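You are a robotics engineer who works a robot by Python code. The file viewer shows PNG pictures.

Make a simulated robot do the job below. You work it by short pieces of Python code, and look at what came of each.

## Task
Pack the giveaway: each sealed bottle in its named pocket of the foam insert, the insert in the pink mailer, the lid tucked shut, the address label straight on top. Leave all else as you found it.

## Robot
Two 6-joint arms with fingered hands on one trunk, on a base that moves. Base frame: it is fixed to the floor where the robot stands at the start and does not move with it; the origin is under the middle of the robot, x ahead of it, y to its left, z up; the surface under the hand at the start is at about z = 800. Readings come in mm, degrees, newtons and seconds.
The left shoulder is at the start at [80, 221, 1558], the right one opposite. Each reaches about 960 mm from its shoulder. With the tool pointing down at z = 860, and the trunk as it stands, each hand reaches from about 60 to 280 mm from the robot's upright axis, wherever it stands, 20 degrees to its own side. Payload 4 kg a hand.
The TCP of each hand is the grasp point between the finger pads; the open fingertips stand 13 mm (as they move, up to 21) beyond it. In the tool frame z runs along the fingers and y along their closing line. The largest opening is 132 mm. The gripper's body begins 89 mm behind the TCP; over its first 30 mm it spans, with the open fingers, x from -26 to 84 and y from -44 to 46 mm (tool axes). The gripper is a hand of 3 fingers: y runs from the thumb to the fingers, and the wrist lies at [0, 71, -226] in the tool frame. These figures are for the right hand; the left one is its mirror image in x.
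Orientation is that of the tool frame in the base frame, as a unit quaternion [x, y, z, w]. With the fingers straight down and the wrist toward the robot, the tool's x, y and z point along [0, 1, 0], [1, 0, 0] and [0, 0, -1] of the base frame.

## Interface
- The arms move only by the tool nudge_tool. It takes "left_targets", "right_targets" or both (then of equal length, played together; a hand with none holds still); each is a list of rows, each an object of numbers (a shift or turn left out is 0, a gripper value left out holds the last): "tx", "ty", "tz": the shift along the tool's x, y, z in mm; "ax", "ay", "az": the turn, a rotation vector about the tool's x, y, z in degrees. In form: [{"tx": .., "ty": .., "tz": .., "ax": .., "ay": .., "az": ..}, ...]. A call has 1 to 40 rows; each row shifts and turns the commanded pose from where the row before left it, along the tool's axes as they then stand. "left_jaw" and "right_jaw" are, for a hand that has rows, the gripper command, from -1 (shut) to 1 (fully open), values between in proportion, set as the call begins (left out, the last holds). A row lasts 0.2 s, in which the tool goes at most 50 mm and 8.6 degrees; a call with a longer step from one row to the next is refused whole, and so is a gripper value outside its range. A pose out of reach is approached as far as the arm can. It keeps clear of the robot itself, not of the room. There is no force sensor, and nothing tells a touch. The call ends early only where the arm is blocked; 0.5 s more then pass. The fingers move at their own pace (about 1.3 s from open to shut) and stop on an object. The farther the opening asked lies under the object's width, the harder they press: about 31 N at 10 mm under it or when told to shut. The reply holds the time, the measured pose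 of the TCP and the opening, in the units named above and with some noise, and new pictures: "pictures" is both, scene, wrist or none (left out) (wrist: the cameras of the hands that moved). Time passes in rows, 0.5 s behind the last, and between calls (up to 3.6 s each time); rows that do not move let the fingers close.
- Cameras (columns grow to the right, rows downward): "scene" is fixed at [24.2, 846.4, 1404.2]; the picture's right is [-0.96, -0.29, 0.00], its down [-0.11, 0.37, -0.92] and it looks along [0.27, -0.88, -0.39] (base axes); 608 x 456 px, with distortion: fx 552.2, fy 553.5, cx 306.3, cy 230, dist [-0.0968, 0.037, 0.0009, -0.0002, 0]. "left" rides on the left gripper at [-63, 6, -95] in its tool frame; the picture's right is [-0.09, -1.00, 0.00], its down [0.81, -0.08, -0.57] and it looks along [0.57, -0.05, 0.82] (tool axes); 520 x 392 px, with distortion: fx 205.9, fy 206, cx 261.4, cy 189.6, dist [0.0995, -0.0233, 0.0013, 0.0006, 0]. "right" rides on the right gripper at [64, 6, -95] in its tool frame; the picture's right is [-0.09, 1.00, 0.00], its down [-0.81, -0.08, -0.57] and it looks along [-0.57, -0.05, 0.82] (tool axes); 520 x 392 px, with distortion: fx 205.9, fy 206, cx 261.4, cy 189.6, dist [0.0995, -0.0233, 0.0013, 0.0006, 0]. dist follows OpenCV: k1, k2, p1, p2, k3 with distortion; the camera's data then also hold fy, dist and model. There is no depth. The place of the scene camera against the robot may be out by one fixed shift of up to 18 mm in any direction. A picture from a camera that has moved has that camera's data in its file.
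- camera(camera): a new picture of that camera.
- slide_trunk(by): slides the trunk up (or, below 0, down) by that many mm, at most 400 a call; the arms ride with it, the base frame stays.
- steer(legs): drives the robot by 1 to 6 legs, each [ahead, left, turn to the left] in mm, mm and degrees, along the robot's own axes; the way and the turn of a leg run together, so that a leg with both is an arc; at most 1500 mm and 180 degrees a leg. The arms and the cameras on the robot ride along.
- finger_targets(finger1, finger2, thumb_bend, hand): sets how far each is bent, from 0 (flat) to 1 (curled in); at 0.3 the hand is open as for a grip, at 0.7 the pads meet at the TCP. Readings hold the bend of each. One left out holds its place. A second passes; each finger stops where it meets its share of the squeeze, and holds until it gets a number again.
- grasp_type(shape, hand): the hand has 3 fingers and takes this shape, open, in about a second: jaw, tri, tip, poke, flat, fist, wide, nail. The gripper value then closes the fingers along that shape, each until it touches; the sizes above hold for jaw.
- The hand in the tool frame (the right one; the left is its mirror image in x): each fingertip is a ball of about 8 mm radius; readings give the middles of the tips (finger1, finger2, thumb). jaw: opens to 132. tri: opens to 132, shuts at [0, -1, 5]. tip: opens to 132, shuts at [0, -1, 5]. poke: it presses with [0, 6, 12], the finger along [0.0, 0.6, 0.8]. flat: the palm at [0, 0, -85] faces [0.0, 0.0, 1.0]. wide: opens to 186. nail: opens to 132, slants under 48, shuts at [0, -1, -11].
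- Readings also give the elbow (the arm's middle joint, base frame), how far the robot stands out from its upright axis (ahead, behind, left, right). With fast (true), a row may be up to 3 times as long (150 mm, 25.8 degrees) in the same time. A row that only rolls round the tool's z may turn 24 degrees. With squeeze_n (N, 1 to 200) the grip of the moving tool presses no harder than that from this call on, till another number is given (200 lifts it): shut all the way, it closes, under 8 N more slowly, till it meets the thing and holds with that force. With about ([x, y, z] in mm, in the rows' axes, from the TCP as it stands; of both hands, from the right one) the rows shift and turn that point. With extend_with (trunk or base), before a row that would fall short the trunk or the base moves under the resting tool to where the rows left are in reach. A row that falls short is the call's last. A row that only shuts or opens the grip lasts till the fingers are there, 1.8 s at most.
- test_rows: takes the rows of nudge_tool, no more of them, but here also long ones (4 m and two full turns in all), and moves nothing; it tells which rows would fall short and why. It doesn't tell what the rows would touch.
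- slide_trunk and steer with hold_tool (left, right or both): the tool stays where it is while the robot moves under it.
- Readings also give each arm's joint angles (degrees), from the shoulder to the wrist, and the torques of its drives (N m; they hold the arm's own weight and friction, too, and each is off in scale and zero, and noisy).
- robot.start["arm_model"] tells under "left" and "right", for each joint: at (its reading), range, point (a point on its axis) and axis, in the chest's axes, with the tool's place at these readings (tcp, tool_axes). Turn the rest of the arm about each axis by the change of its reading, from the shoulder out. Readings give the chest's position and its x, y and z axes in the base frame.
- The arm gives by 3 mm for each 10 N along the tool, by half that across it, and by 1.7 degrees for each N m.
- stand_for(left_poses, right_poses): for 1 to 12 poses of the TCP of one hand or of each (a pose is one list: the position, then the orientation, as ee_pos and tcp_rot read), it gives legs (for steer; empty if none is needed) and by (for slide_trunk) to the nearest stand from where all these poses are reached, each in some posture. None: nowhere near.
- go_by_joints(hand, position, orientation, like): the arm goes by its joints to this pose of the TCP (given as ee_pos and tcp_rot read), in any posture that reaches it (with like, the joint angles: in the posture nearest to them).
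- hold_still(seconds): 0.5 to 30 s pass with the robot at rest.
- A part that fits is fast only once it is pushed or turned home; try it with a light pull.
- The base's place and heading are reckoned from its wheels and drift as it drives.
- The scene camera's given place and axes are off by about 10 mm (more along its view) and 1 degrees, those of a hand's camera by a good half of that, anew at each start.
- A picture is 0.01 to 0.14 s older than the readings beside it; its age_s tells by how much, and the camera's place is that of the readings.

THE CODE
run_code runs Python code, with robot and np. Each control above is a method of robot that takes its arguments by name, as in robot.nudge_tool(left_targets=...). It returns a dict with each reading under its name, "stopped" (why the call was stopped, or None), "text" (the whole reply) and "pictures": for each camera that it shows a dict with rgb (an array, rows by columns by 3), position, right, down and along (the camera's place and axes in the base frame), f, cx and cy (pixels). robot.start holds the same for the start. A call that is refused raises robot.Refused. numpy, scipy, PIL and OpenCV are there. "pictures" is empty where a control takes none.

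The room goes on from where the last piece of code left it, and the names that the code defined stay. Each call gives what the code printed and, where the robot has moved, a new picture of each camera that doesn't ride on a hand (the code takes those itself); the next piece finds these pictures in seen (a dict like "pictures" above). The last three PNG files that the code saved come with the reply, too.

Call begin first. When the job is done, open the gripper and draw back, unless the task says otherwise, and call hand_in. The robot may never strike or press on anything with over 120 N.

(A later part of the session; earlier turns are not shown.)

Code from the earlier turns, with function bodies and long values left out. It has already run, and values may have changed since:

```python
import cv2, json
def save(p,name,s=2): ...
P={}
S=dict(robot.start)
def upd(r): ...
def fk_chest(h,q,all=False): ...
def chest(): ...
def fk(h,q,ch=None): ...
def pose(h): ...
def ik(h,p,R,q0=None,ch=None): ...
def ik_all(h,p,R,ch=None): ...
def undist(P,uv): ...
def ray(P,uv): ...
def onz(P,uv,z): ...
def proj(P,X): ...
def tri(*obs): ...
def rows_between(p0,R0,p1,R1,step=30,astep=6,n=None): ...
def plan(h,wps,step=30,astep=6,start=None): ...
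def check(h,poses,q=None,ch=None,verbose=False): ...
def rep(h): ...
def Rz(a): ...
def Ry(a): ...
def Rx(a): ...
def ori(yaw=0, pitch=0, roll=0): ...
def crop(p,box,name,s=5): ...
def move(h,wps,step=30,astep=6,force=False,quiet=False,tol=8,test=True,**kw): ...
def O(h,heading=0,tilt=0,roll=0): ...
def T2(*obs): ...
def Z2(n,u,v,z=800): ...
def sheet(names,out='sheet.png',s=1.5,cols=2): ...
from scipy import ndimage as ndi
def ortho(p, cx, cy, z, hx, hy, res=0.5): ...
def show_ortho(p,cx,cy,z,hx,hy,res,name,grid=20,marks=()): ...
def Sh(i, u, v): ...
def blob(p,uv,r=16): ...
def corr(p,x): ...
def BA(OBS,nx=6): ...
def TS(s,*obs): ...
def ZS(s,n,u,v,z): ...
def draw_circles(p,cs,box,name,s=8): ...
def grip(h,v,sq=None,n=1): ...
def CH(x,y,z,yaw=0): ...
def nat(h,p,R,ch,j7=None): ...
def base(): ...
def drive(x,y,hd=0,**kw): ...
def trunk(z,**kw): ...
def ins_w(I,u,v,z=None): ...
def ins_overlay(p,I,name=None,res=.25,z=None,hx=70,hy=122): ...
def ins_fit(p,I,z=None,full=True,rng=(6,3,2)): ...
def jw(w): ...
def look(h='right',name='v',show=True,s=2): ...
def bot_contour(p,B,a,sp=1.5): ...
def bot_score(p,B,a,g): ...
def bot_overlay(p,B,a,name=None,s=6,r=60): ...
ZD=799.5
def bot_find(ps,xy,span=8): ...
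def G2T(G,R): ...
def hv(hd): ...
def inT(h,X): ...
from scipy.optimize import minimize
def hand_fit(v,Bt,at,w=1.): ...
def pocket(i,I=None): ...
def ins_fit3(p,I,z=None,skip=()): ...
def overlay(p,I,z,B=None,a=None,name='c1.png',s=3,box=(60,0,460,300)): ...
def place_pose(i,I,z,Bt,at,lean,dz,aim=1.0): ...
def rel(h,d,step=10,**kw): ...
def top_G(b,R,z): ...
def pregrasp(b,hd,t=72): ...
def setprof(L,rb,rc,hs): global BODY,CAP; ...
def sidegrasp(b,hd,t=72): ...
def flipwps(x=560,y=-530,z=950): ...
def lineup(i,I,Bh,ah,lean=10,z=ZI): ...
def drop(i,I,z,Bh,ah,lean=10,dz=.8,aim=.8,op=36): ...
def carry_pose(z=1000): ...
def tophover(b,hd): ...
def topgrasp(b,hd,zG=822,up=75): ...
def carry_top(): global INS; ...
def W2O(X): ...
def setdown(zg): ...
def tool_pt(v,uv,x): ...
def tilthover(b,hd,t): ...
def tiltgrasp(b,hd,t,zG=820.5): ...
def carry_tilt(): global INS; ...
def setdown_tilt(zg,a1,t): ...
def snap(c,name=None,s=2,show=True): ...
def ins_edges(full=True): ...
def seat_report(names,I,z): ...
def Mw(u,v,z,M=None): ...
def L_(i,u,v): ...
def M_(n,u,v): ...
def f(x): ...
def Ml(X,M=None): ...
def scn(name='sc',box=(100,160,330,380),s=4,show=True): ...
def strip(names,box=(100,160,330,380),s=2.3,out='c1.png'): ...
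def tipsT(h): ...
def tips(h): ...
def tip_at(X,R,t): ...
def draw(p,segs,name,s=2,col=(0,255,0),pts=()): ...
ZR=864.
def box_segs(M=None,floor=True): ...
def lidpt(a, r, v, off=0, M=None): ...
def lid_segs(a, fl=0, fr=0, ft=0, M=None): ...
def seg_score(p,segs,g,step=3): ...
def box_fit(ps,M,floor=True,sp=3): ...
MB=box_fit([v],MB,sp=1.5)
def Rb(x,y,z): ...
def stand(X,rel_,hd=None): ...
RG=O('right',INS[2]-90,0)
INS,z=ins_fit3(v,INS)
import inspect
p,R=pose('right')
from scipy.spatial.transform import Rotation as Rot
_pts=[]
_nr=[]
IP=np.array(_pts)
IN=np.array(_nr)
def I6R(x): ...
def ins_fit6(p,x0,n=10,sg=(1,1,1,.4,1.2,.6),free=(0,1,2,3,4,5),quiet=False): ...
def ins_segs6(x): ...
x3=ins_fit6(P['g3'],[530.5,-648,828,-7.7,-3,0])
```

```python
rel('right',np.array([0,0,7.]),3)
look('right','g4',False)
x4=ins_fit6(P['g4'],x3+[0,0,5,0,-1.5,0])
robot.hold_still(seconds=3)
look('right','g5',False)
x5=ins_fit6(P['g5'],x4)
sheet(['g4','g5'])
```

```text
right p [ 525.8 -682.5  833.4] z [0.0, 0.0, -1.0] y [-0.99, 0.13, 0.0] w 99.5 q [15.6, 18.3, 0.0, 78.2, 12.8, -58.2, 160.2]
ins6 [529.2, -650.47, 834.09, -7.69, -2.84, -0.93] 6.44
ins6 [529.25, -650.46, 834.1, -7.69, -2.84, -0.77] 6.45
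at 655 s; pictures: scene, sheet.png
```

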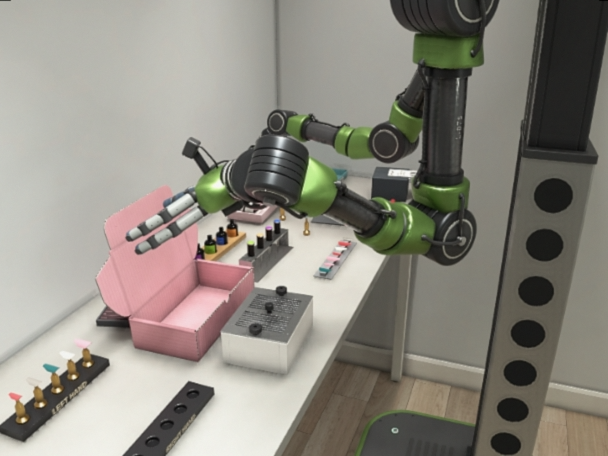

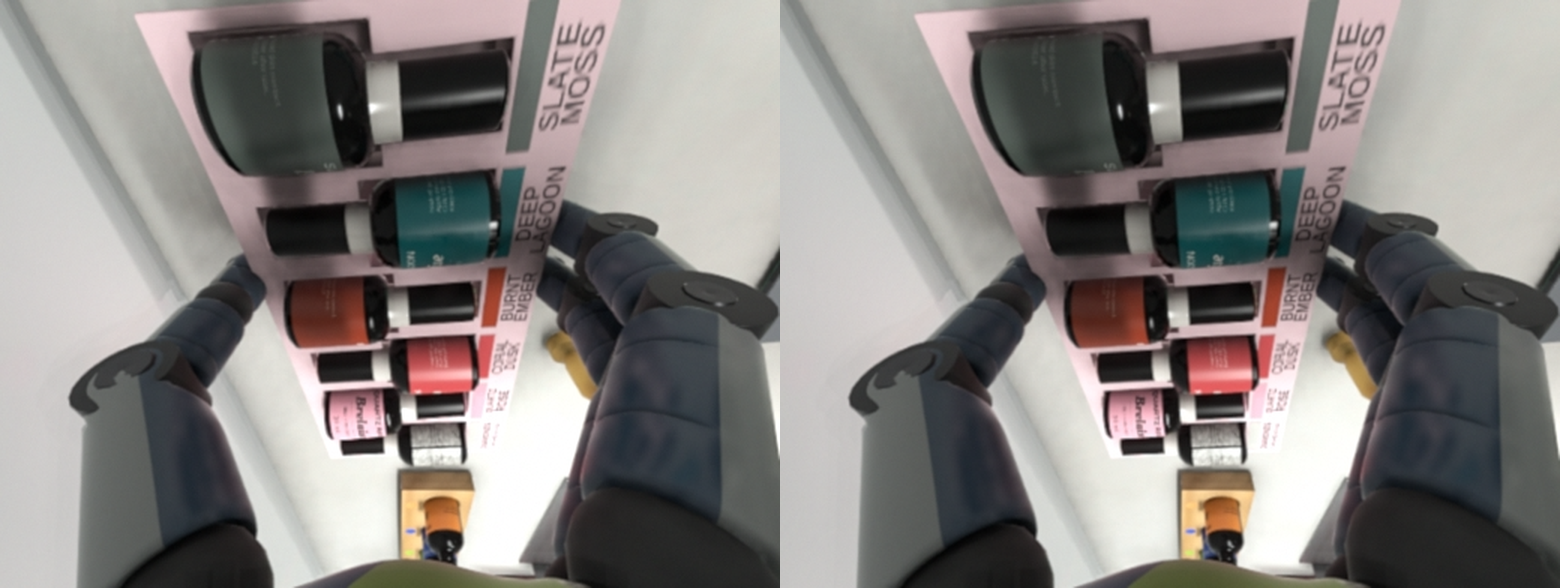

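```python
def inhand(p,x):
    t,R=p['tcp']; return R.T@(x[:3]-t), R.T@I6R(x)
HT,HR=inhand(P['g5'],x5); print(HT,HR.round(3))
def R2x(t,Rm):
    e=Rot.from_matrix(Rm).as_euler('ZXY',degrees=True); return np.r_[t,e]
def ins_pred(p=None):
    t,R=pose('right') if p is None else p['tcp']; return R2x(t+R@HT,R@HR)
print(ins_pred(P['g5']))
p,R=pose('right')
move('right',[(np.array([p[0]-5,p[1],880]),RG,10),(np.array([p[0]-35,p[1]+5,965]),RG,16)])
look('right','g6',True)
x6=ins_fit6(P['g6'],ins_pred(P['g6'])); print(inhand(P['g6'],x6)[0], x6-ins_pred(P['g6']))
print(stand(MB,(620,-290)),base())
```

```text
[-33.1   0.4  -0.6] [[ 0.  -1.  -0.1]
 [-1.  -0.   0. ]
 [-0.   0.1 -1. ]]
[ 529.2 -650.5  834.1   -7.7   -2.8   -0.8]
right p [ 489.8 -676.1  967.1] z [0.0, 0.0, -1.0] y [-0.99, 0.13, 0.0] w 99.5 q [16.6, 17.0, 0.0, 102.7, 11.1, -81.0, 164.8]
ins6 [493.32, -644.93, 966.2, -8.35, -3.84, -0.96] 7.36
[-33.1   0.2   0.1] [ 0.2 -0.  -0.7 -0.2 -0.8 -0.2]
[-80.5 325.3] [ -48.5 -237.9   -8.6]
at 658 s; pictures: scene, g6.png
```

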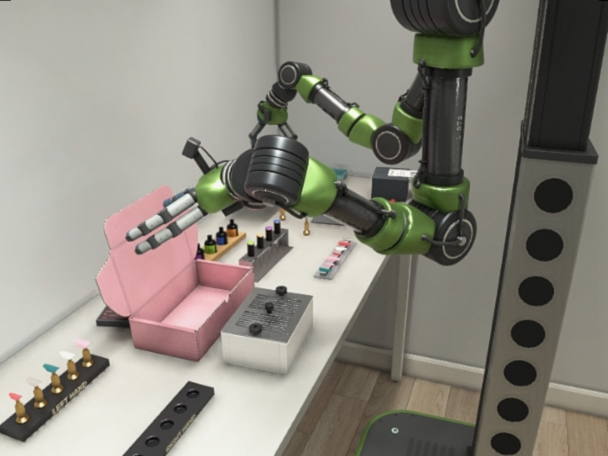

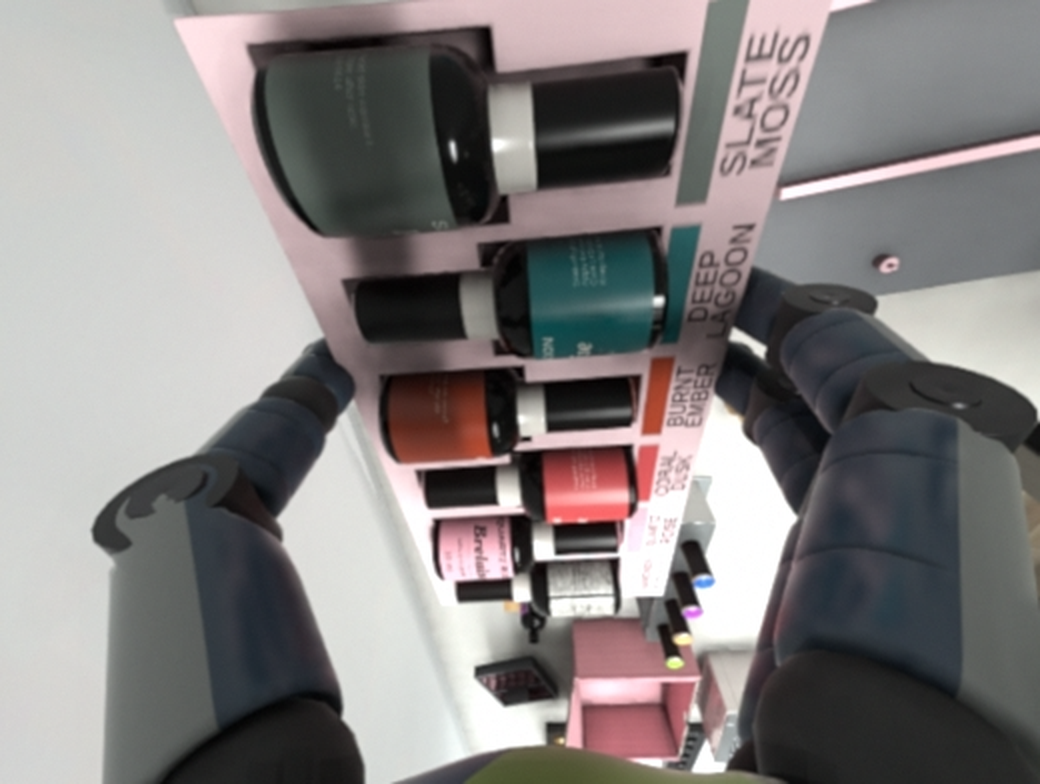

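```python
grip('right',jw(86),sq=34,n=1)
rel('right',Rz(-8.6)@np.array([-45,0,0.]),12)
tg=stand(MB,(620,-290)); b=base()
drive(b[0]+(tg[0]-b[0])*.5,b[1]+(tg[1]-b[1])*.5,-8)
look('right','g7',True)
x7=ins_fit6(P['g7'],ins_pred(P['g7'])); print(inhand(P['g7'],x7)[0], x7-ins_pred(P['g7']))
print(Ml(x7[:3]))
draw(P['g7'],box_segs(MB),'d.png')
```

```text
right p [ 446.2 -668.9  967.6] z [0.0, -0.0, -1.0] y [-0.99, 0.13, -0.0] w 98.7 q [18.2, 11.3, 0.0, 110.9, 12.1, -83.6, 163.8]
base [-66.3  40.2  -8.1] None [-63.7, 42.1, 1405.0]
ins6 [435.2, -352.74, 967.23, -8.01, -4.18, -0.9] 7.5
[-33.5   0.1  -0.3] [ 0.4  0.4 -0.4 -0.3 -0.9 -0.2]
[ -20.8 -309.3  967.2]
at 662 s; pictures: scene, g7.png, d.png
```

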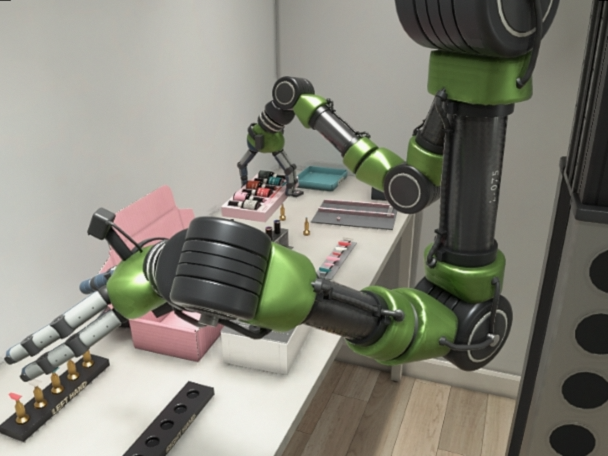

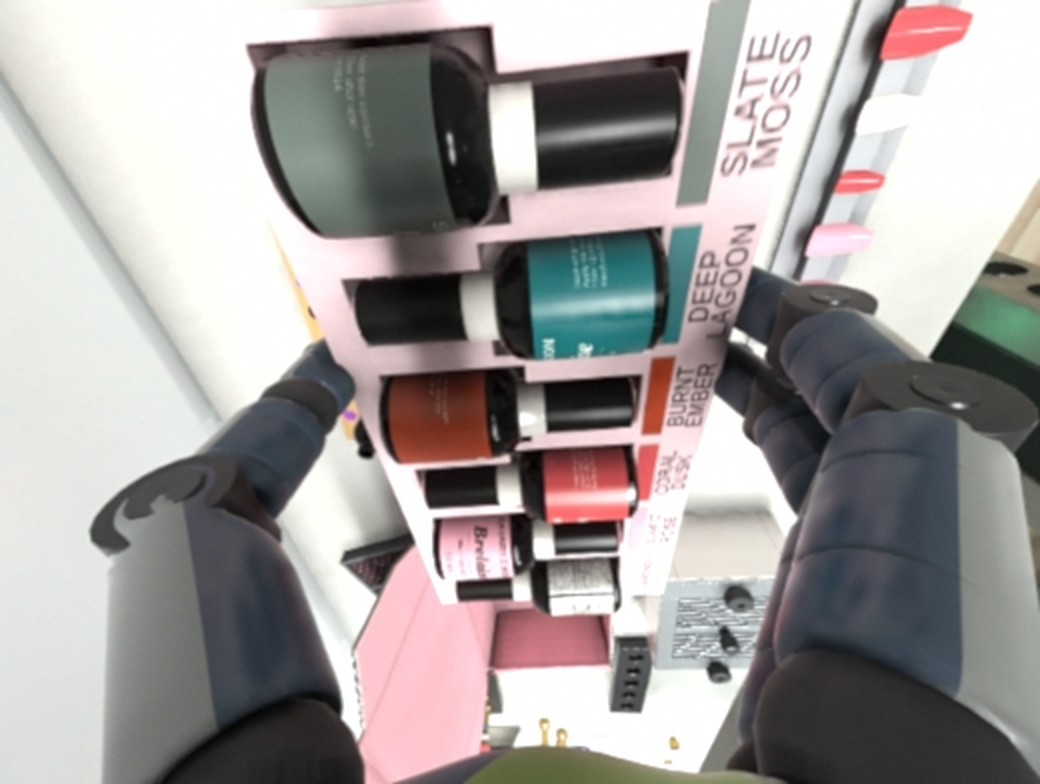

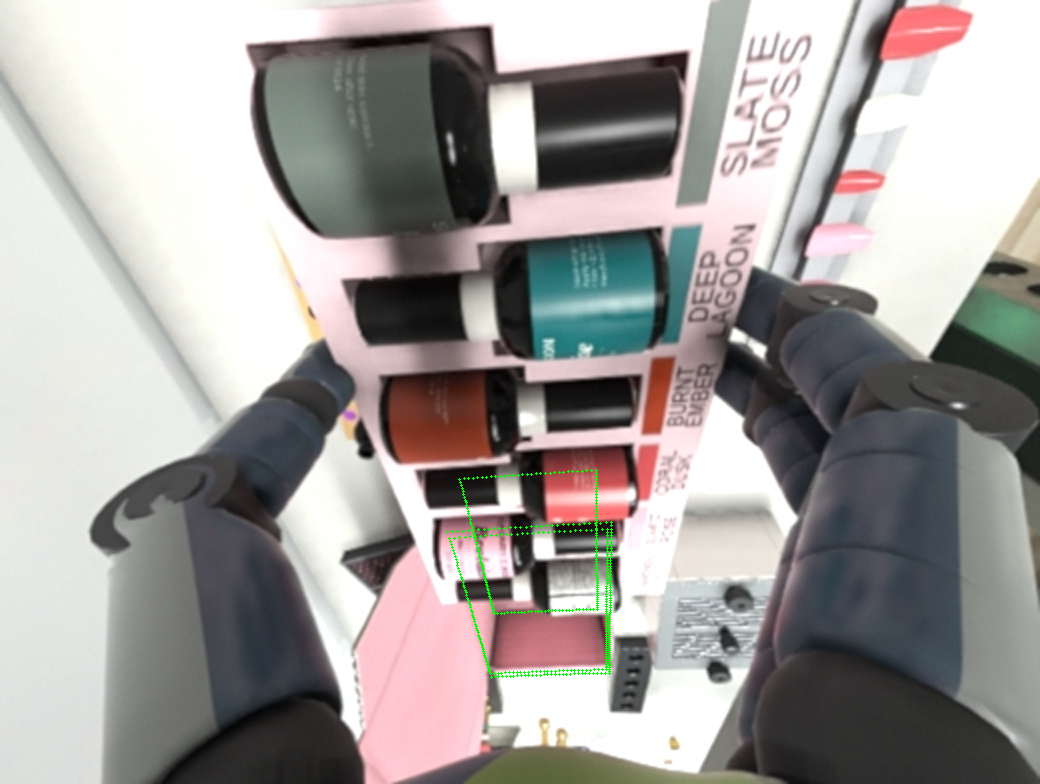

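```python
drive(tg[0],tg[1],-8)
look('right','g8',False)
x8=ins_fit6(P['g8'],ins_pred(P['g8'])); print(inhand(P['g8'],x8)[0], x8-ins_pred(P['g8']))
print(Ml(x8[:3]))
draw(P['g8'],box_segs(MB),'d.png')
snap('left','l0'); print(rep('left'), Ml(pose('left')[0]))
```

```text
base [-78.7 327.4  -8.4] None [-76.1, 327.7, 1404.6]
ins6 [420.62, -68.09, 967.3, -8.27, -4.25, -0.89] 7.57
[-33.4   0.2  -0.2] [ 0.3  0.3 -0.5 -0.3 -1.1 -0.1]
[-69.6 -28.5 967.3]
left p [ 445.4  679.4 1079.1] z [0.88, 0.1, -0.47] y [-0.12, 0.99, -0.01] w 131.1 q [51.5, -10.0, 0.0, 133.0, 67.3, -93.2, 53.4]
None [-134.9  716.6 1079.1]
at 666 s; pictures: scene, d.png, l0.png
```

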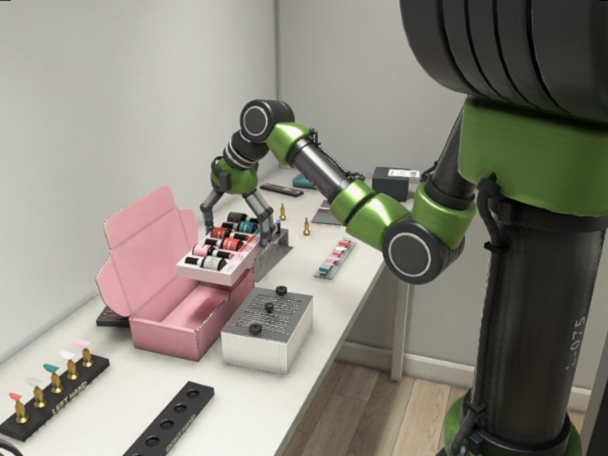

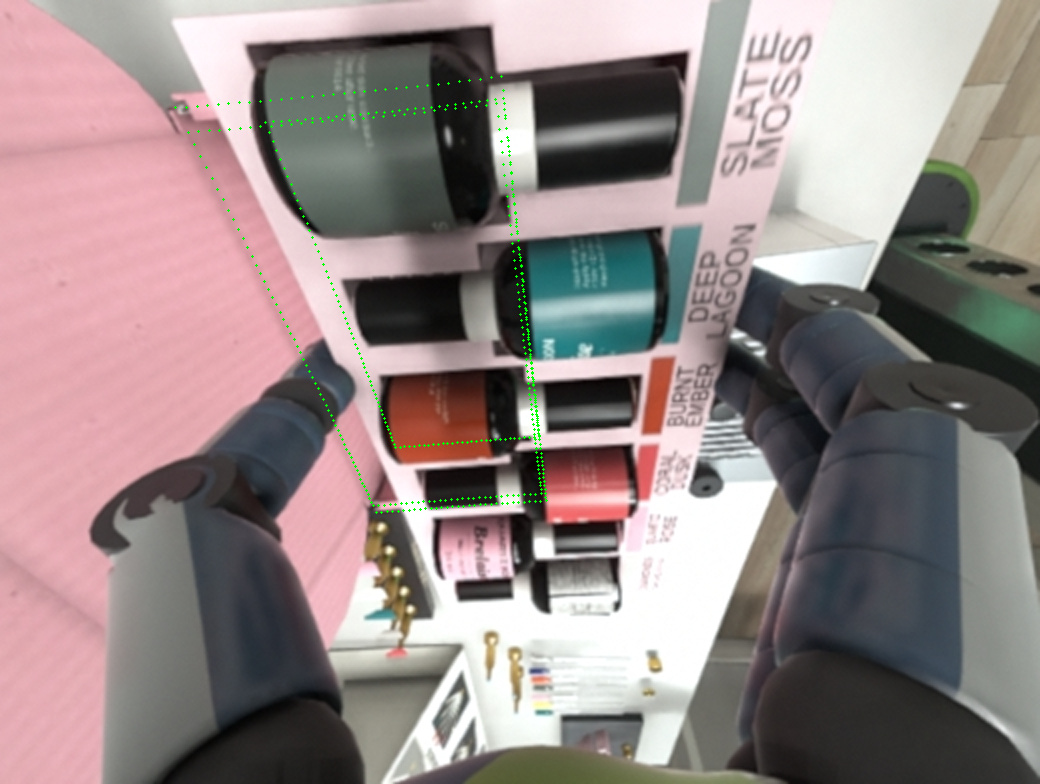

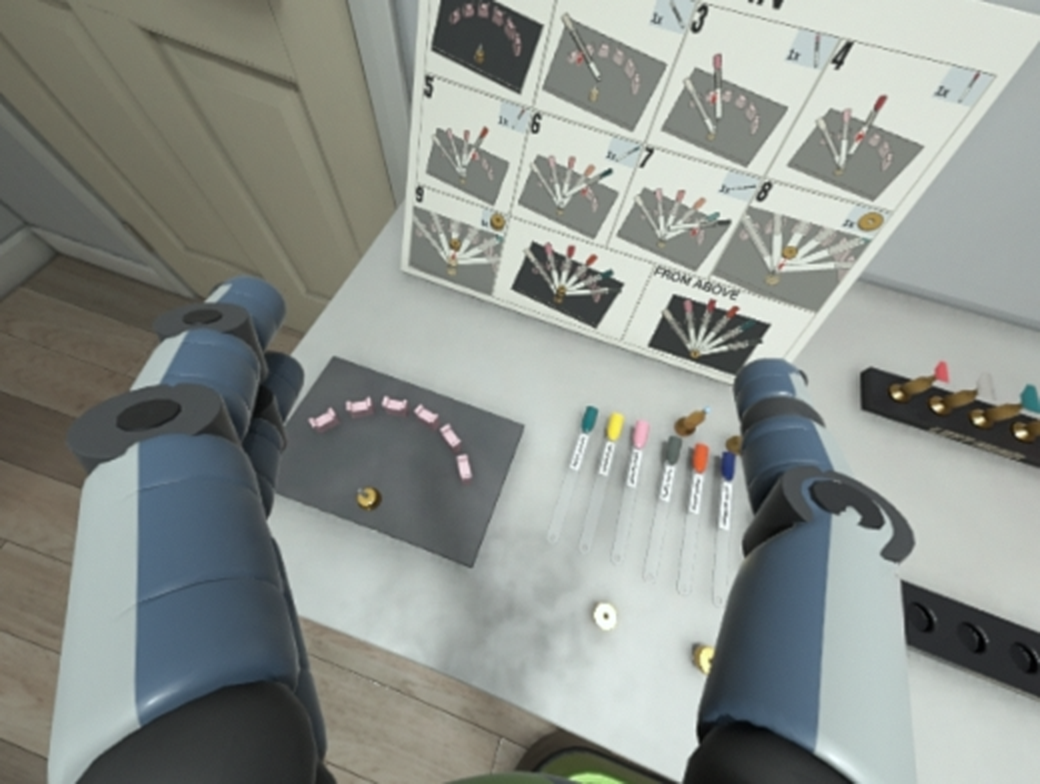

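```python
for uv in [(403,268),(765,388),(865,285)]:
    print(uv, Ml(ZS(2,'l0',uv[0],uv[1],ZD)))
mh=MB[2]
for hd,tl,pos in [(-70,60,(-40,270,960)),(-60,55,(-60,250,960)),(-90,60,(0,260,950))]:
    R=O('left',mh+hd,tl); X=Mw(*pos)
    print(hd,tl,ik('left',X,R), Ml(X+R@np.array([0,71,-226.])))
print(S['left_elbow'],Ml(np.array(S['left_elbow'])))
```

```text
(403, 268) [101.5 904.7 799.5]
(765, 388) [ 82.2 481.9 799.5]
(865, 285) [270.9 367.4 799.5]
-70 60 (array([  -4.1,   17.3,    0. ,   81.3,   69.1, -110.5,   21.6]), np.float64(5.996518147291587e-13)) [ -40.2  478.2 1073. ]
-60 55 (array([  -8.9,   10.4,    0. ,   93.7,   65.6, -100.9,   34.7]), np.float64(3.1827658679041977e-13)) [ -91.1  445.8 1089.6]
-90 60 (array([  -5.2,   52.2,    0. ,   17.1,   53.1, -115. ,  -16.1]), np.float64(20.060607157164778)) [  71.   455.7 1063. ]
[12.6, 515.6, 1030.0] [-544.9  501.8 1030. ]
at 666 s; pictures: none, as the robot has not moved
```

```python
RL=O('left',mh-62,58)
move('left',[(Mw(-135,450,1050),O('left',mh-25,58),40),(Mw(-60,255,965),RL,30)])
look('left','l1',False)
MBn=box_fit([P['l1'],P['g8']],MB)
draw(P['l1'],box_segs(MBn)+ins_segs6(x8),'d.png')
```

```text
left p [462.7 212.  964.1] z [0.3, -0.79, -0.53] y [0.93, 0.36, -0.0] w 131.1 q [-7.3, 9.7, 0.0, 93.9, 68.1, -102.7, 31.2]
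box [489.91, -44.23, -6.39] 8.83
at 670 s; pictures: scene, d.png
```

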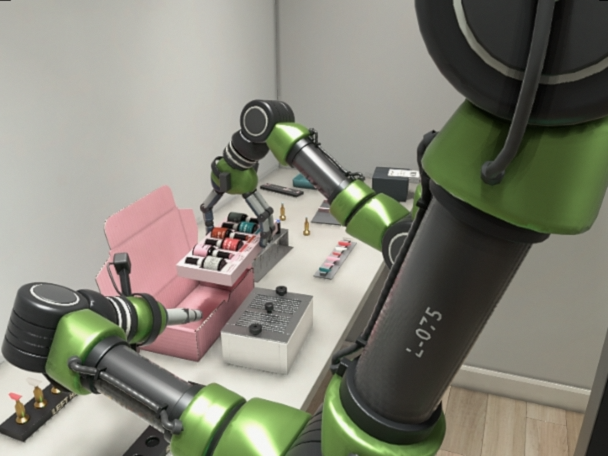

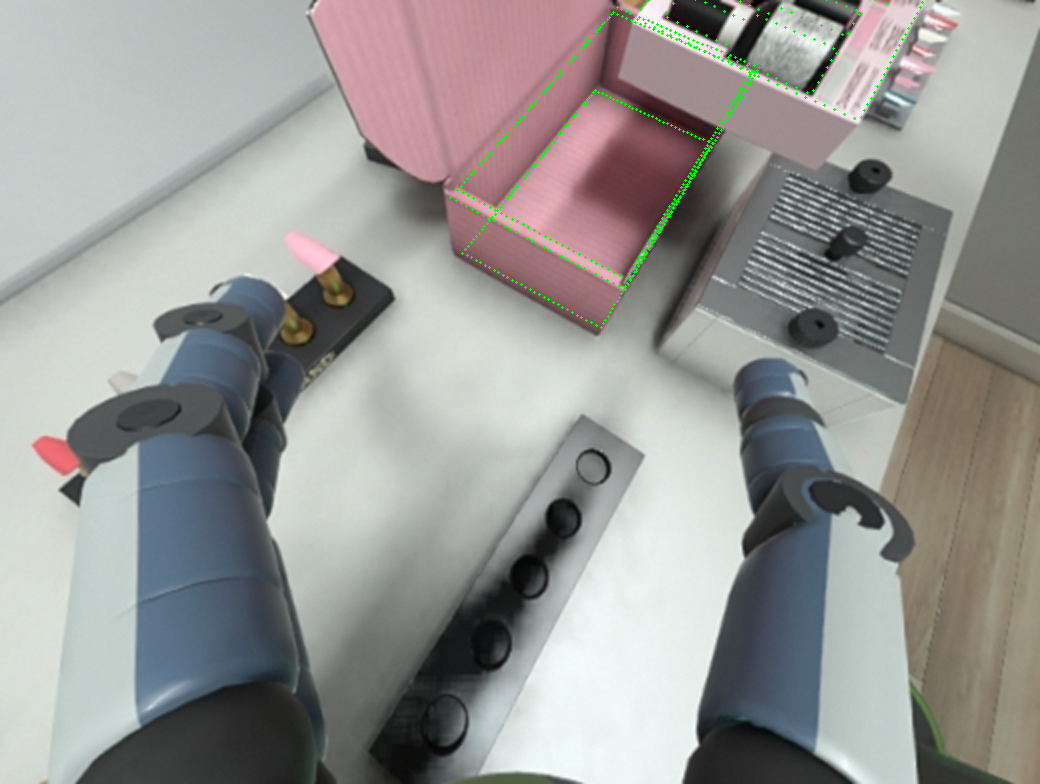

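```python
MB=MBn; mh=MB[2]
HT,HR=inhand(P['g8'],x8)
def ramp_pose(th,v0,z0,uc=-7):
    Ri=Rz(mh)@Rx(-th); c=Mw(uc,v0,z0)+Ri@np.array([0,-106,22.5])
    Rt=Ri@HR.T; return c-Rt@HT,Rt
def show_tips(t,R):
    return [Ml(t+R@x).round(1).tolist() for x in tipsT('right')]
for th,v0,z0 in [(6,30,940),(18,15,885),(26,7,830),(26,7,803.5)]:
    t,R=ramp_pose(th,v0,z0); print(th,Ml(t),show_tips(t,R),ik('right',t,R))
t,R=ramp_pose(6,35,940,-20); t2,R2=ramp_pose(18,18,880,-7)
move('right',[(t,R,14,3),(t2,R2,10,2.5)])
look('right','h1',False); snap('left','l2',show=False)
x9=ins_fit6(P['h1'],ins_pred(P['h1'])); print(inhand(P['h1'],x9)[0], x9-ins_pred(P['h1']),Ml(x9[:3]))
draw(P['h1'],box_segs(MB),'d.png'); draw(P['l2'],box_segs(MB)+ins_segs6(x9),'d2.png')
```

```text
6 [  -6.4 -106.5  974.4] [[-65.5, -119.7, 970.8], [-64.6, -95.3, 970.5], [51.8, -106.5, 968.7]] (array([ 19.8,  22.4,   0. ,  95.7,  12.7, -81. , 159.1]), np.float64(2.3443231013232445e-13))
18 [  -6.4 -111.3  947. ] [[-65.5, -125.0, 946.3], [-64.6, -101.2, 940.9], [51.8, -112.5, 941.4]] (array([ 15.2,  18.7,   0. ,  95.4,   0.9, -73.2, 157.3]), np.float64(3.228649676974701e-12))
26 [  -6.4 -109.5  909. ] [[-65.5, -123.1, 910.2], [-64.6, -100.3, 901.5], [51.8, -111.4, 903.6]] (array([ 11.5,  15.6,   0. ,  91.7,  -8.2, -64.3, 158.7]), np.float64(4.1634109931194835e-13))
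26 [  -6.4 -109.5  882.5] [[-65.5, -123.1, 883.7], [-64.6, -100.3, 875.0], [51.8, -111.4, 877.1]] (array([ 11.5,  14.9,   0. ,  88.1,  -8.5, -60.1, 159.4]), np.float64(1.7476526414062066e-11))
right p [ 471.1 -151.2  942.5] z [-0.05, -0.23, -0.97] y [-0.99, 0.1, 0.02] w 98.7 q [15.0, 17.7, 0.0, 96.4, 0.7, -73.1, 157.7]
ins6 [472.46, -119.84, 932.75, -6.34, -18.42, 0.23] 7.88
[-33.2   0.1   0.3] [ 0.  -0.4 -0.4  0.1 -0.6 -0. ] [ -8.9 -77.1 932.7]
at 673 s; pictures: scene, d.png, d2.png
```

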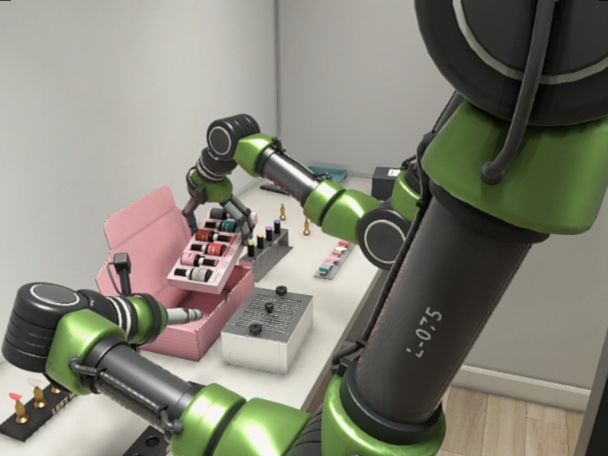

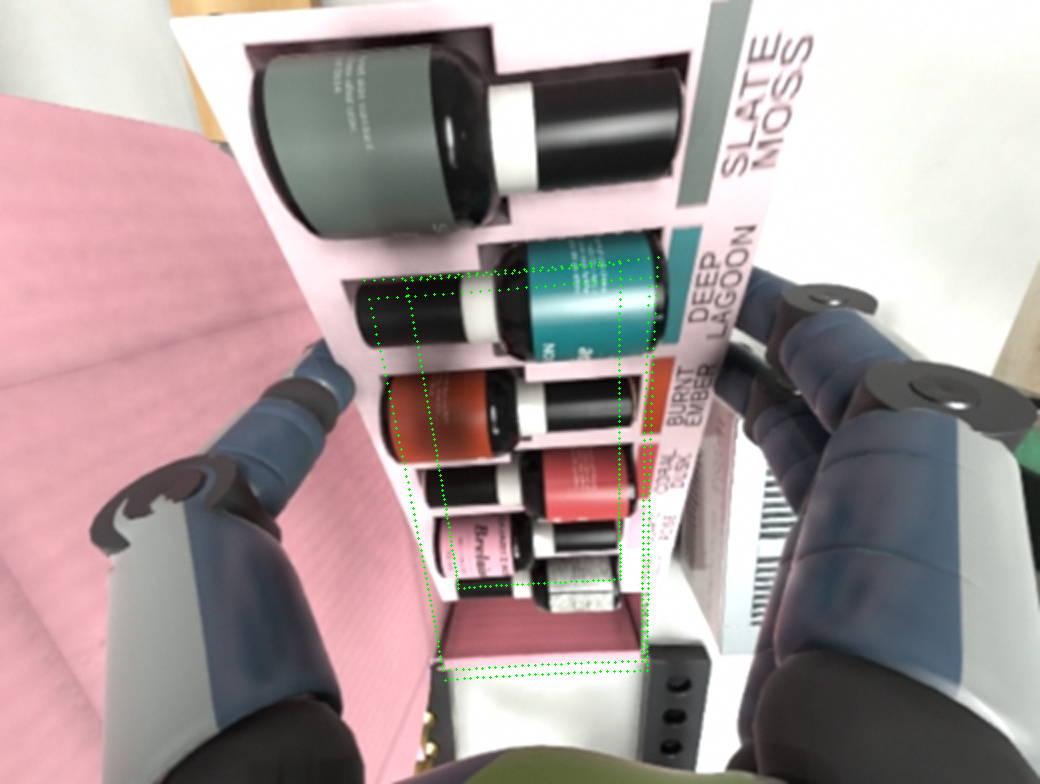

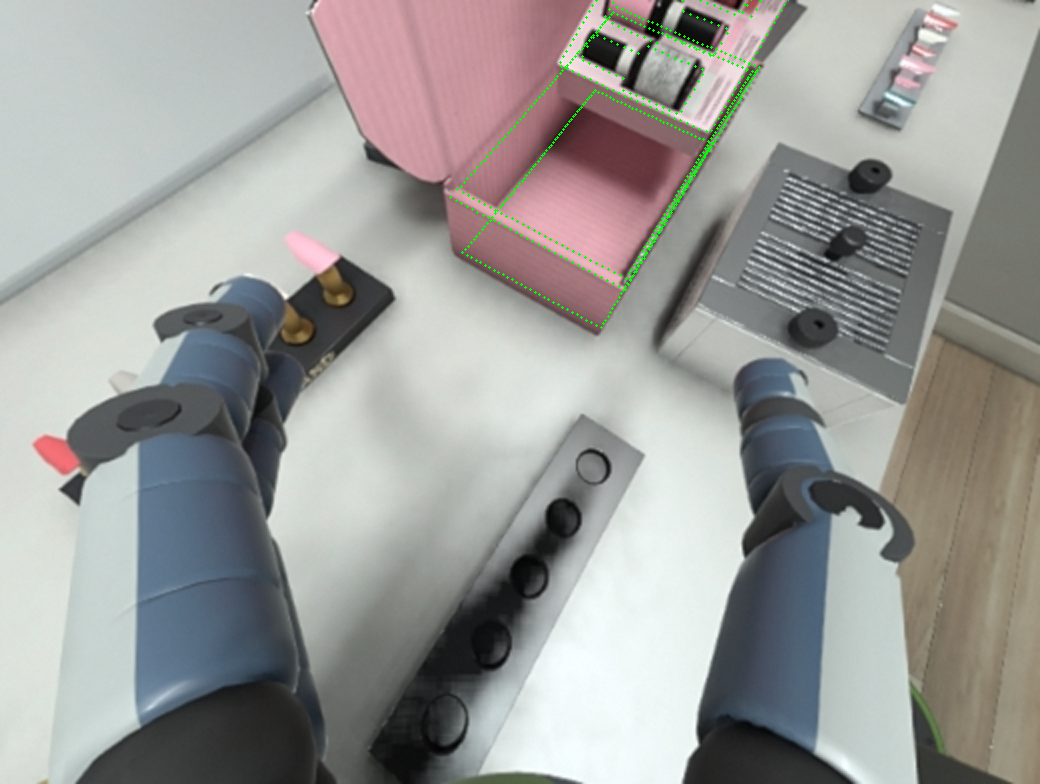

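```python
def box_fit_sel(p,M,idx,sp=3,n=8):
    g=cv2.GaussianBlur(p['rgb'].astype(np.float32),(0,0),.8)
    f=lambda x:-seg_score(p,[box_segs(x,True)[i] for i in idx],g)
    best=None
    for k in range(n):
        x0=np.array(M,float)+(0 if k==0 else np.random.randn(3)*[sp,sp,sp/3])
        s=minimize(f,x0,method='Nelder-Mead',options=dict(initial_simplex=np.vstack([x0,x0+np.diag([1.5,1.5,.6])]),xatol=.05,fatol=.002,maxfev=150))
        if best is None or s.fun<best.fun: best=s
    print('box',best.x.round(2).tolist(),round(-best.fun,2)); return best.x
Ml_=box_fit([P['l1']],MB); Ml2=box_fit([P['l2']],MB)
xl=ins_fit6(P['l2'],x9,free=(0,1,3)); print(Ml(xl[:3],Ml2))
crop(P['h1'],(200,270,370,350),'c1.png',6)
crop(P['l2'],(210,0,400,180),'c2.png',5)
for uv in [(443,654),(640,651)]: print(Ml(ZS(2,'h1',uv[0],uv[1],ZR)))
```

```text
box [492.31, -44.83, -7.43] 4.84
box [497.35, -44.97, -6.6] 5.14
ins6 [472.9, -121.55, 932.75, -6.68, -18.42, 0.23] 9.04
[-15.5 -78.9 932.7]
[ 60.1 104.3 864. ]
[-61.7 109.8 864. ]
at 673 s; pictures: c1.png, c2.png
```

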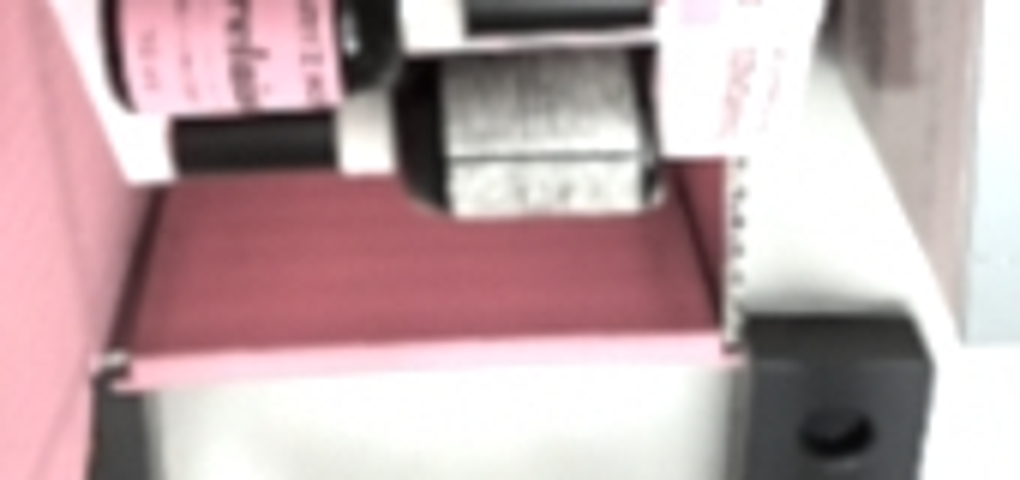

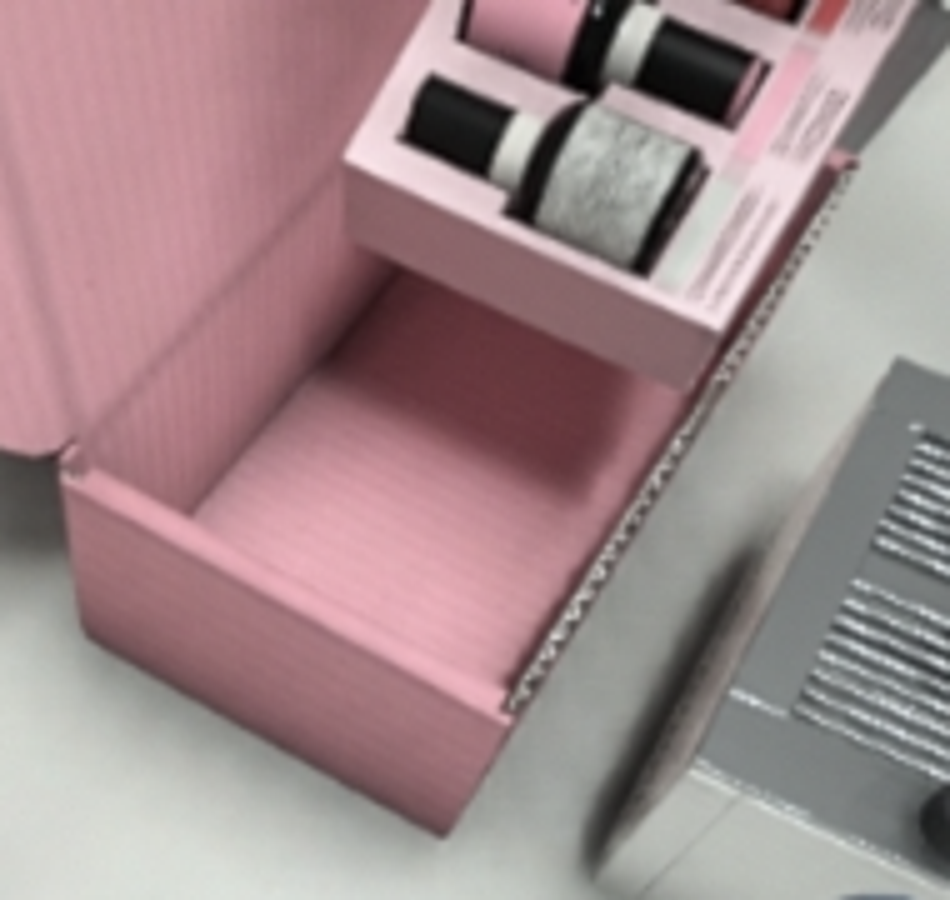

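```python
cl=lambda x,y:(210+(x+.5)/5-.5,(y+.5)/5-.5); cr=lambda x,y:(200+(x+.5)/6-.5,270+(y+.5)/6-.5)
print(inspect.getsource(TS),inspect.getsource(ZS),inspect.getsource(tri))
for nm,(x,y),z in [('Ltop back',(63,478),ZR),('Ltop front',(510,722),ZR),('Lbot back',(85,633),ZD),('Lbot front',(445,836),ZD),('front far',(857,162),ZR),('in front',(507,690),ZR)]:
    print(nm,Ml(onz(P['l2'],*cl(x,y),z)))
for nm,(x,y),z in [('Ltop back',(112,390),ZR),('Ltop front',(745,365),ZR),('in back',(130,357),ZR),('in front',(722,340),ZR)]:
    print('R',nm,Ml(onz(P['h1'],*cr(x,y),z)))
print(Ml(P['h1']['position']),Ml(P['l2']['position']))
Ri=I6R(x9)
for u in (-52,52):
    for w in (0,-22.5):
        X=x9[:3]+Ri@np.array([u,106,w]); q=proj(P['l2'],X)[0]; print(u,w,Ml(X),((q[0]-210+.5)*5-.5).round(0),((q[1]+.5)*5-.5).round(0))
```

```text
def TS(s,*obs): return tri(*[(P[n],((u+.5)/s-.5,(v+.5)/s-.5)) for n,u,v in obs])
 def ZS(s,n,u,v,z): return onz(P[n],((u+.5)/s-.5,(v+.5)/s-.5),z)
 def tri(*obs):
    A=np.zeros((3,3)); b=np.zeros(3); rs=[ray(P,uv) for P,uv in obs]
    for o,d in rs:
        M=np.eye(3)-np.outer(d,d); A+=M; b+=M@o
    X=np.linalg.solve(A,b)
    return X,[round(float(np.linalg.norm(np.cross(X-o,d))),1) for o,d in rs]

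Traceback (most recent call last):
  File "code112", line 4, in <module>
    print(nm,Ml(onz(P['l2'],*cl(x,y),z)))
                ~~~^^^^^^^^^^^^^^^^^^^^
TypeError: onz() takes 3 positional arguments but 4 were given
at 673 s; pictures: none, as the robot has not moved
```

```python
for nm,(x,y),z in [('Ltop back',(63,478),ZR),('Ltop front',(510,722),ZR),('Lbot back',(85,633),ZD),('Lbot front',(445,836),ZD),('front far',(857,162),ZR),('in front',(507,690),ZR)]:
    print(nm,Ml(onz(P['l2'],cl(x,y),z)))
for nm,(x,y),z in [('Ltop back',(112,390),ZR),('Ltop front',(745,365),ZR),('in back',(130,357),ZR),('in front',(722,340),ZR)]:
    print('R',nm,Ml(onz(P['h1'],cr(x,y),z)))
for a,b in [((63,478),(112,390)),((510,722),(745,365))]:
    X,e=tri((P['l2'],cl(*a)),(P['h1'],cr(*b))); print('tri',Ml(X),e)
print(Ml(P['h1']['position']),Ml(P['l2']['position']))
Ri=I6R(x9)
for u in (-52,52):
    for w in (0,-22.5):
        X=x9[:3]+Ri@np.array([u,106,w]); q=proj(P['l2'],X)[0]; print(u,w,Ml(X),((q[0]-210+.5)*5-.5).round(0),((q[1]+.5)*5-.5).round(0))
```

```text
Ltop back [ 67.7 123.8 864. ]
Ltop front [-65.3 126.1 864. ]
Lbot back [ 69.5 119.6 799.5]
Lbot front [-63.6 121.9 799.5]
front far [ -67.6 -130.6  864. ]
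in front [-60.6 117.8 864. ]
R Ltop back [ 65.6 117.1 864. ]
R Ltop front [-66.6 118.5 864. ]
R in back [ 60.6 108.2 864. ]
R in front [-61.9 111.5 864. ]
tri [ 68.  121.9 861.3] [1.3, 1.3]
tri [-66.4 123.1 860.8] [1.2, 1.2]
[ -10.5 -145.9 1051.4] [ -73.5  298.3 1071.8]
-52 0 [-61.   23.5 899.4] 719.0 331.0
-52 -22.5 [-61.1  16.4 878.1] 688.0 393.0
52 0 [ 43.   23.5 899.1] 350.0 164.0
52 -22.5 [ 42.9  16.4 877.7] 349.0 237.0
at 673 s; pictures: none, as the robot has not moved
```

```python
MB=np.r_[Mw(0,-2.5,0)[:2],MB[2]]
HT,HR=inhand(P['h1'],x9)
t,R=ramp_pose(19,18,878,-5); t2,R2=ramp_pose(26,9,828,-5)
move('right',[(t,R,5,2),(t2,R2,7,2)])
look('right','h2',False); snap('left','l3',show=False)
x10=ins_fit6(P['h2'],ins_pred(P['h2'])); print(inhand(P['h2'],x10)[0], x10-ins_pred(P['h2']),Ml(x10[:3]))
print([Ml(x).round(1).tolist() for x in tips('right')])
draw(P['h2'],box_segs(MB),'d.png'); crop(P['l3'],(210,0,400,180),'c2.png',5)
scn('sc',(130,150,330,370),4)
```

```text
right p [ 475.3 -150.5  907.4] z [-0.06, -0.36, -0.93] y [-0.99, 0.11, 0.02] w 98.7 q [11.4, 15.5, 0.0, 92.2, -7.8, -64.9, 159.1]
ins6 [476.92, -120.31, 894.15, -6.51, -26.1, 0.02] 7.87
[-33.2   0.2   0.5] [-0.1 -0.1 -0.2  0.  -0.3 -0.1] [ -4.4 -74.5 894.2]
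[[-63.1, -118.7, 907.6], [-62.1, -95.8, 899.3], [54.3, -107.4, 901.1]]
at 676 s; pictures: scene, d.png, c2.png, sc.png
```

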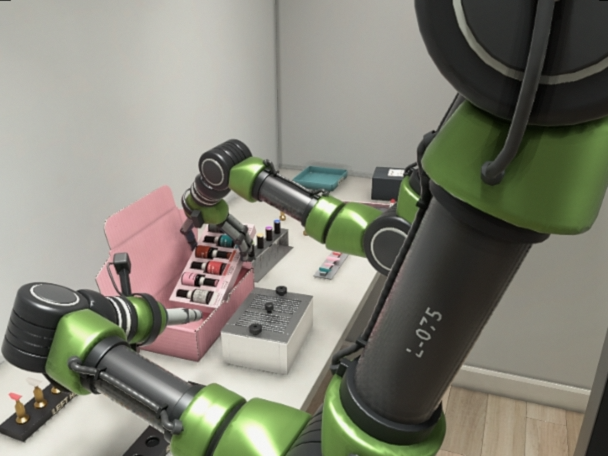

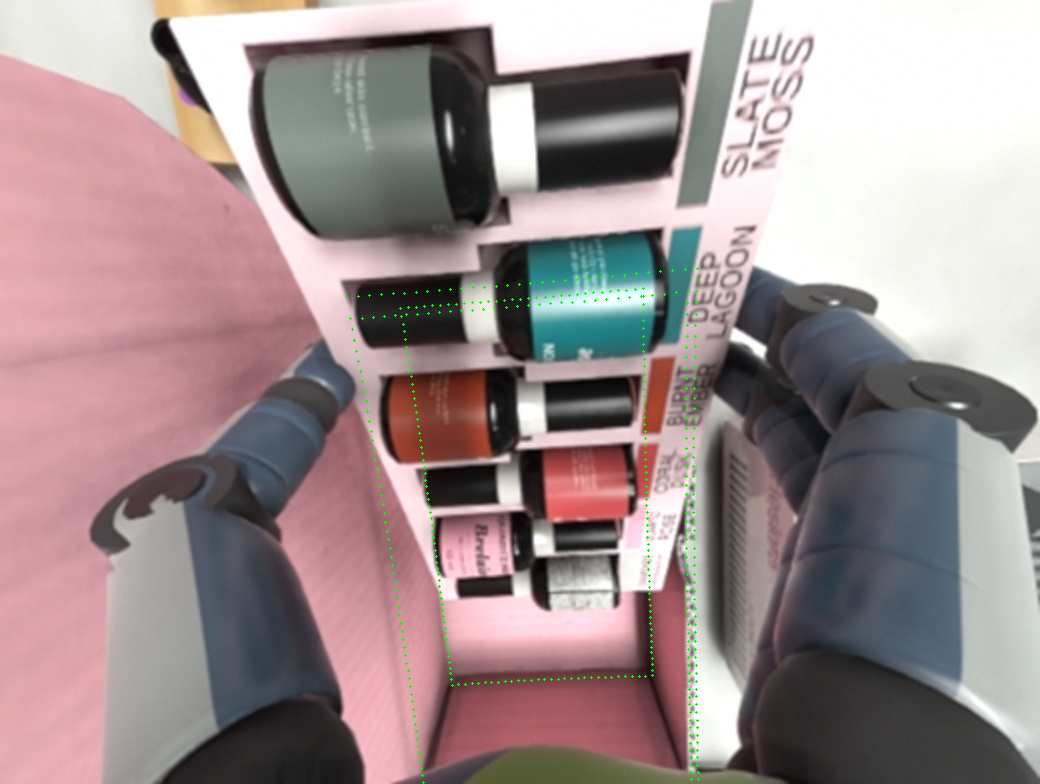

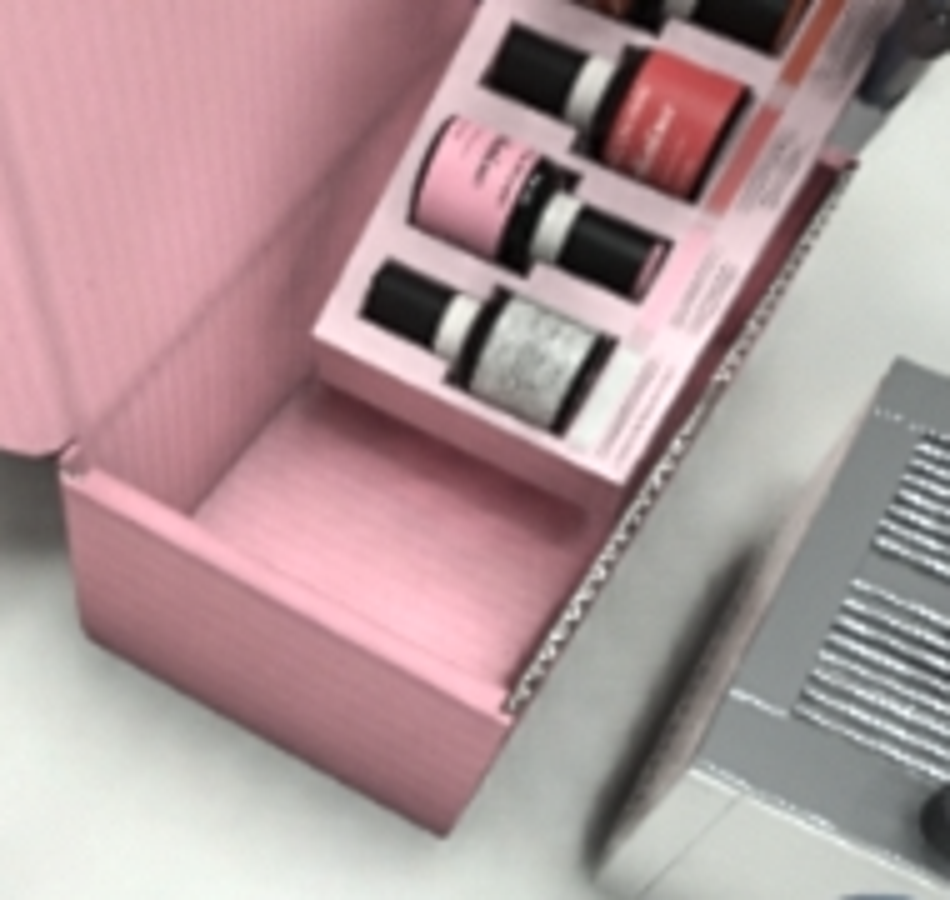

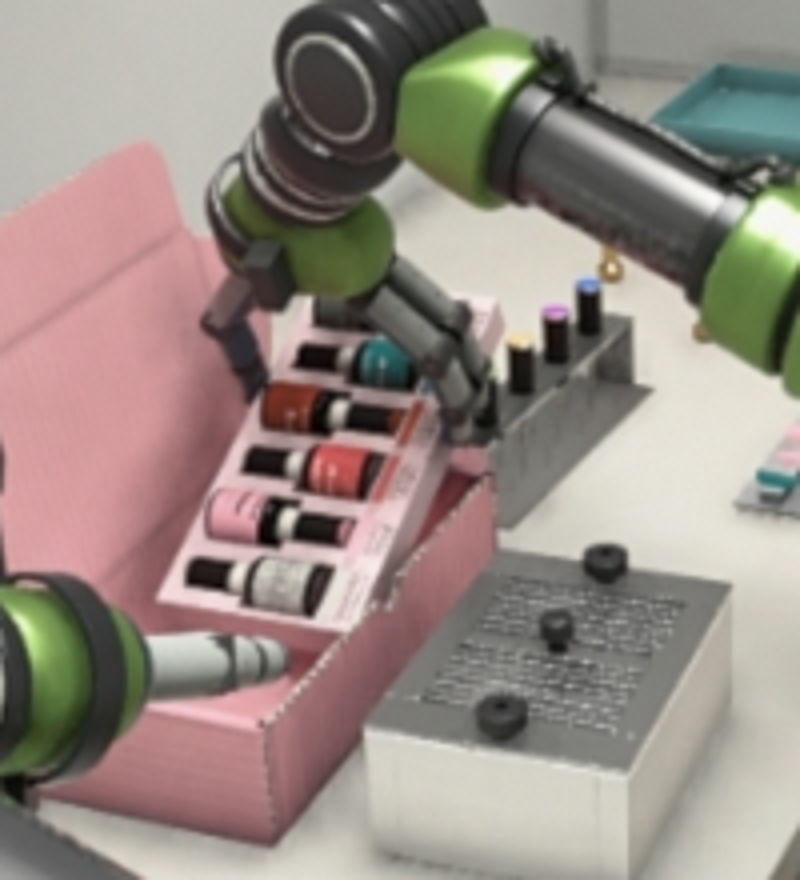

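```python
HT,HR=inhand(P['h2'],x10); HT0,HR0=HT.copy(),HR.copy()
def ins_state(nm):
    look('right',nm,False); x=ins_fit6(P[nm],ins_pred(P[nm]),quiet=True,n=6,sg=(.7,.7,.7,.3,.8,.4)); d=x-ins_pred(P[nm])
    Ri=I6R(x); lo=Ml(x[:3]+Ri@np.array([0,106,-22.5])); th=-x[4]
    zr=lo[2]+(lo[1]+118)*np.tan(np.radians(th))
    print(nm,'c',Ml(x[:3]).round(1),'ang',(x[3:]-[mh,0,0]).round(1),'low',lo.round(1),'bottom at rim %.1f'%zr,'d',d.round(1),'tips',[Ml(t).round(0).tolist() for t in tips('right')],'tq',S['right_joint torques']); return x
t,R=ramp_pose(26,8,810,-6.8)
move('right',[(t,R,5,2)]); ins_state('h3')
snap('left','l4',show=False)
rel('right',np.array([0,0,-4.]),4); ins_state('h4')
snap('left','l5',show=False)
strip(['l4','l5'],(210,0,400,180),4)
```

```text
right p [ 473.4 -154.2  889.2] z [-0.05, -0.36, -0.93] y [-0.99, 0.1, 0.01] w 98.7 q [12.0, 14.5, 0.0, 90.3, -7.1, -61.5, 158.5]
h3 c [ -6.2 -77.9 876.2] ang [  0.2 -26.3  -0.4] low [ -6.4   7.2 809.1] bottom at rim 870.9 d [ 0.1 -0.  -0.1  0.  -0.2 -0. ] tips [[-65.0, -122.0, 889.0], [-64.0, -100.0, 881.0], [53.0, -110.0, 884.0]] tq [-1.66, 16.23, 2.04, 9.36, 0.22, 0.91, -0.26]
right p [ 472.1 -155.9  884.7] z [-0.05, -0.36, -0.93] y [-0.99, 0.1, 0.01] w 98.7 q [12.0, 14.5, 0.0, 89.7, -7.1, -60.8, 158.5]
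h4 c [ -6.9 -78.2 872.9] ang [  0.2 -26.2  -0.4] low [ -7.    6.9 805.8] bottom at rim 867.4 d [-0.3  0.1 -0.1  0.  -0.1  0.1] tips [[-65.0, -123.0, 886.0], [-64.0, -100.0, 878.0], [52.0, -111.0, 880.0]] tq [-2.06, 15.06, 1.83, 10.07, 0.14, 0.87, -0.25]
at 679 s; pictures: scene, c1.png
```

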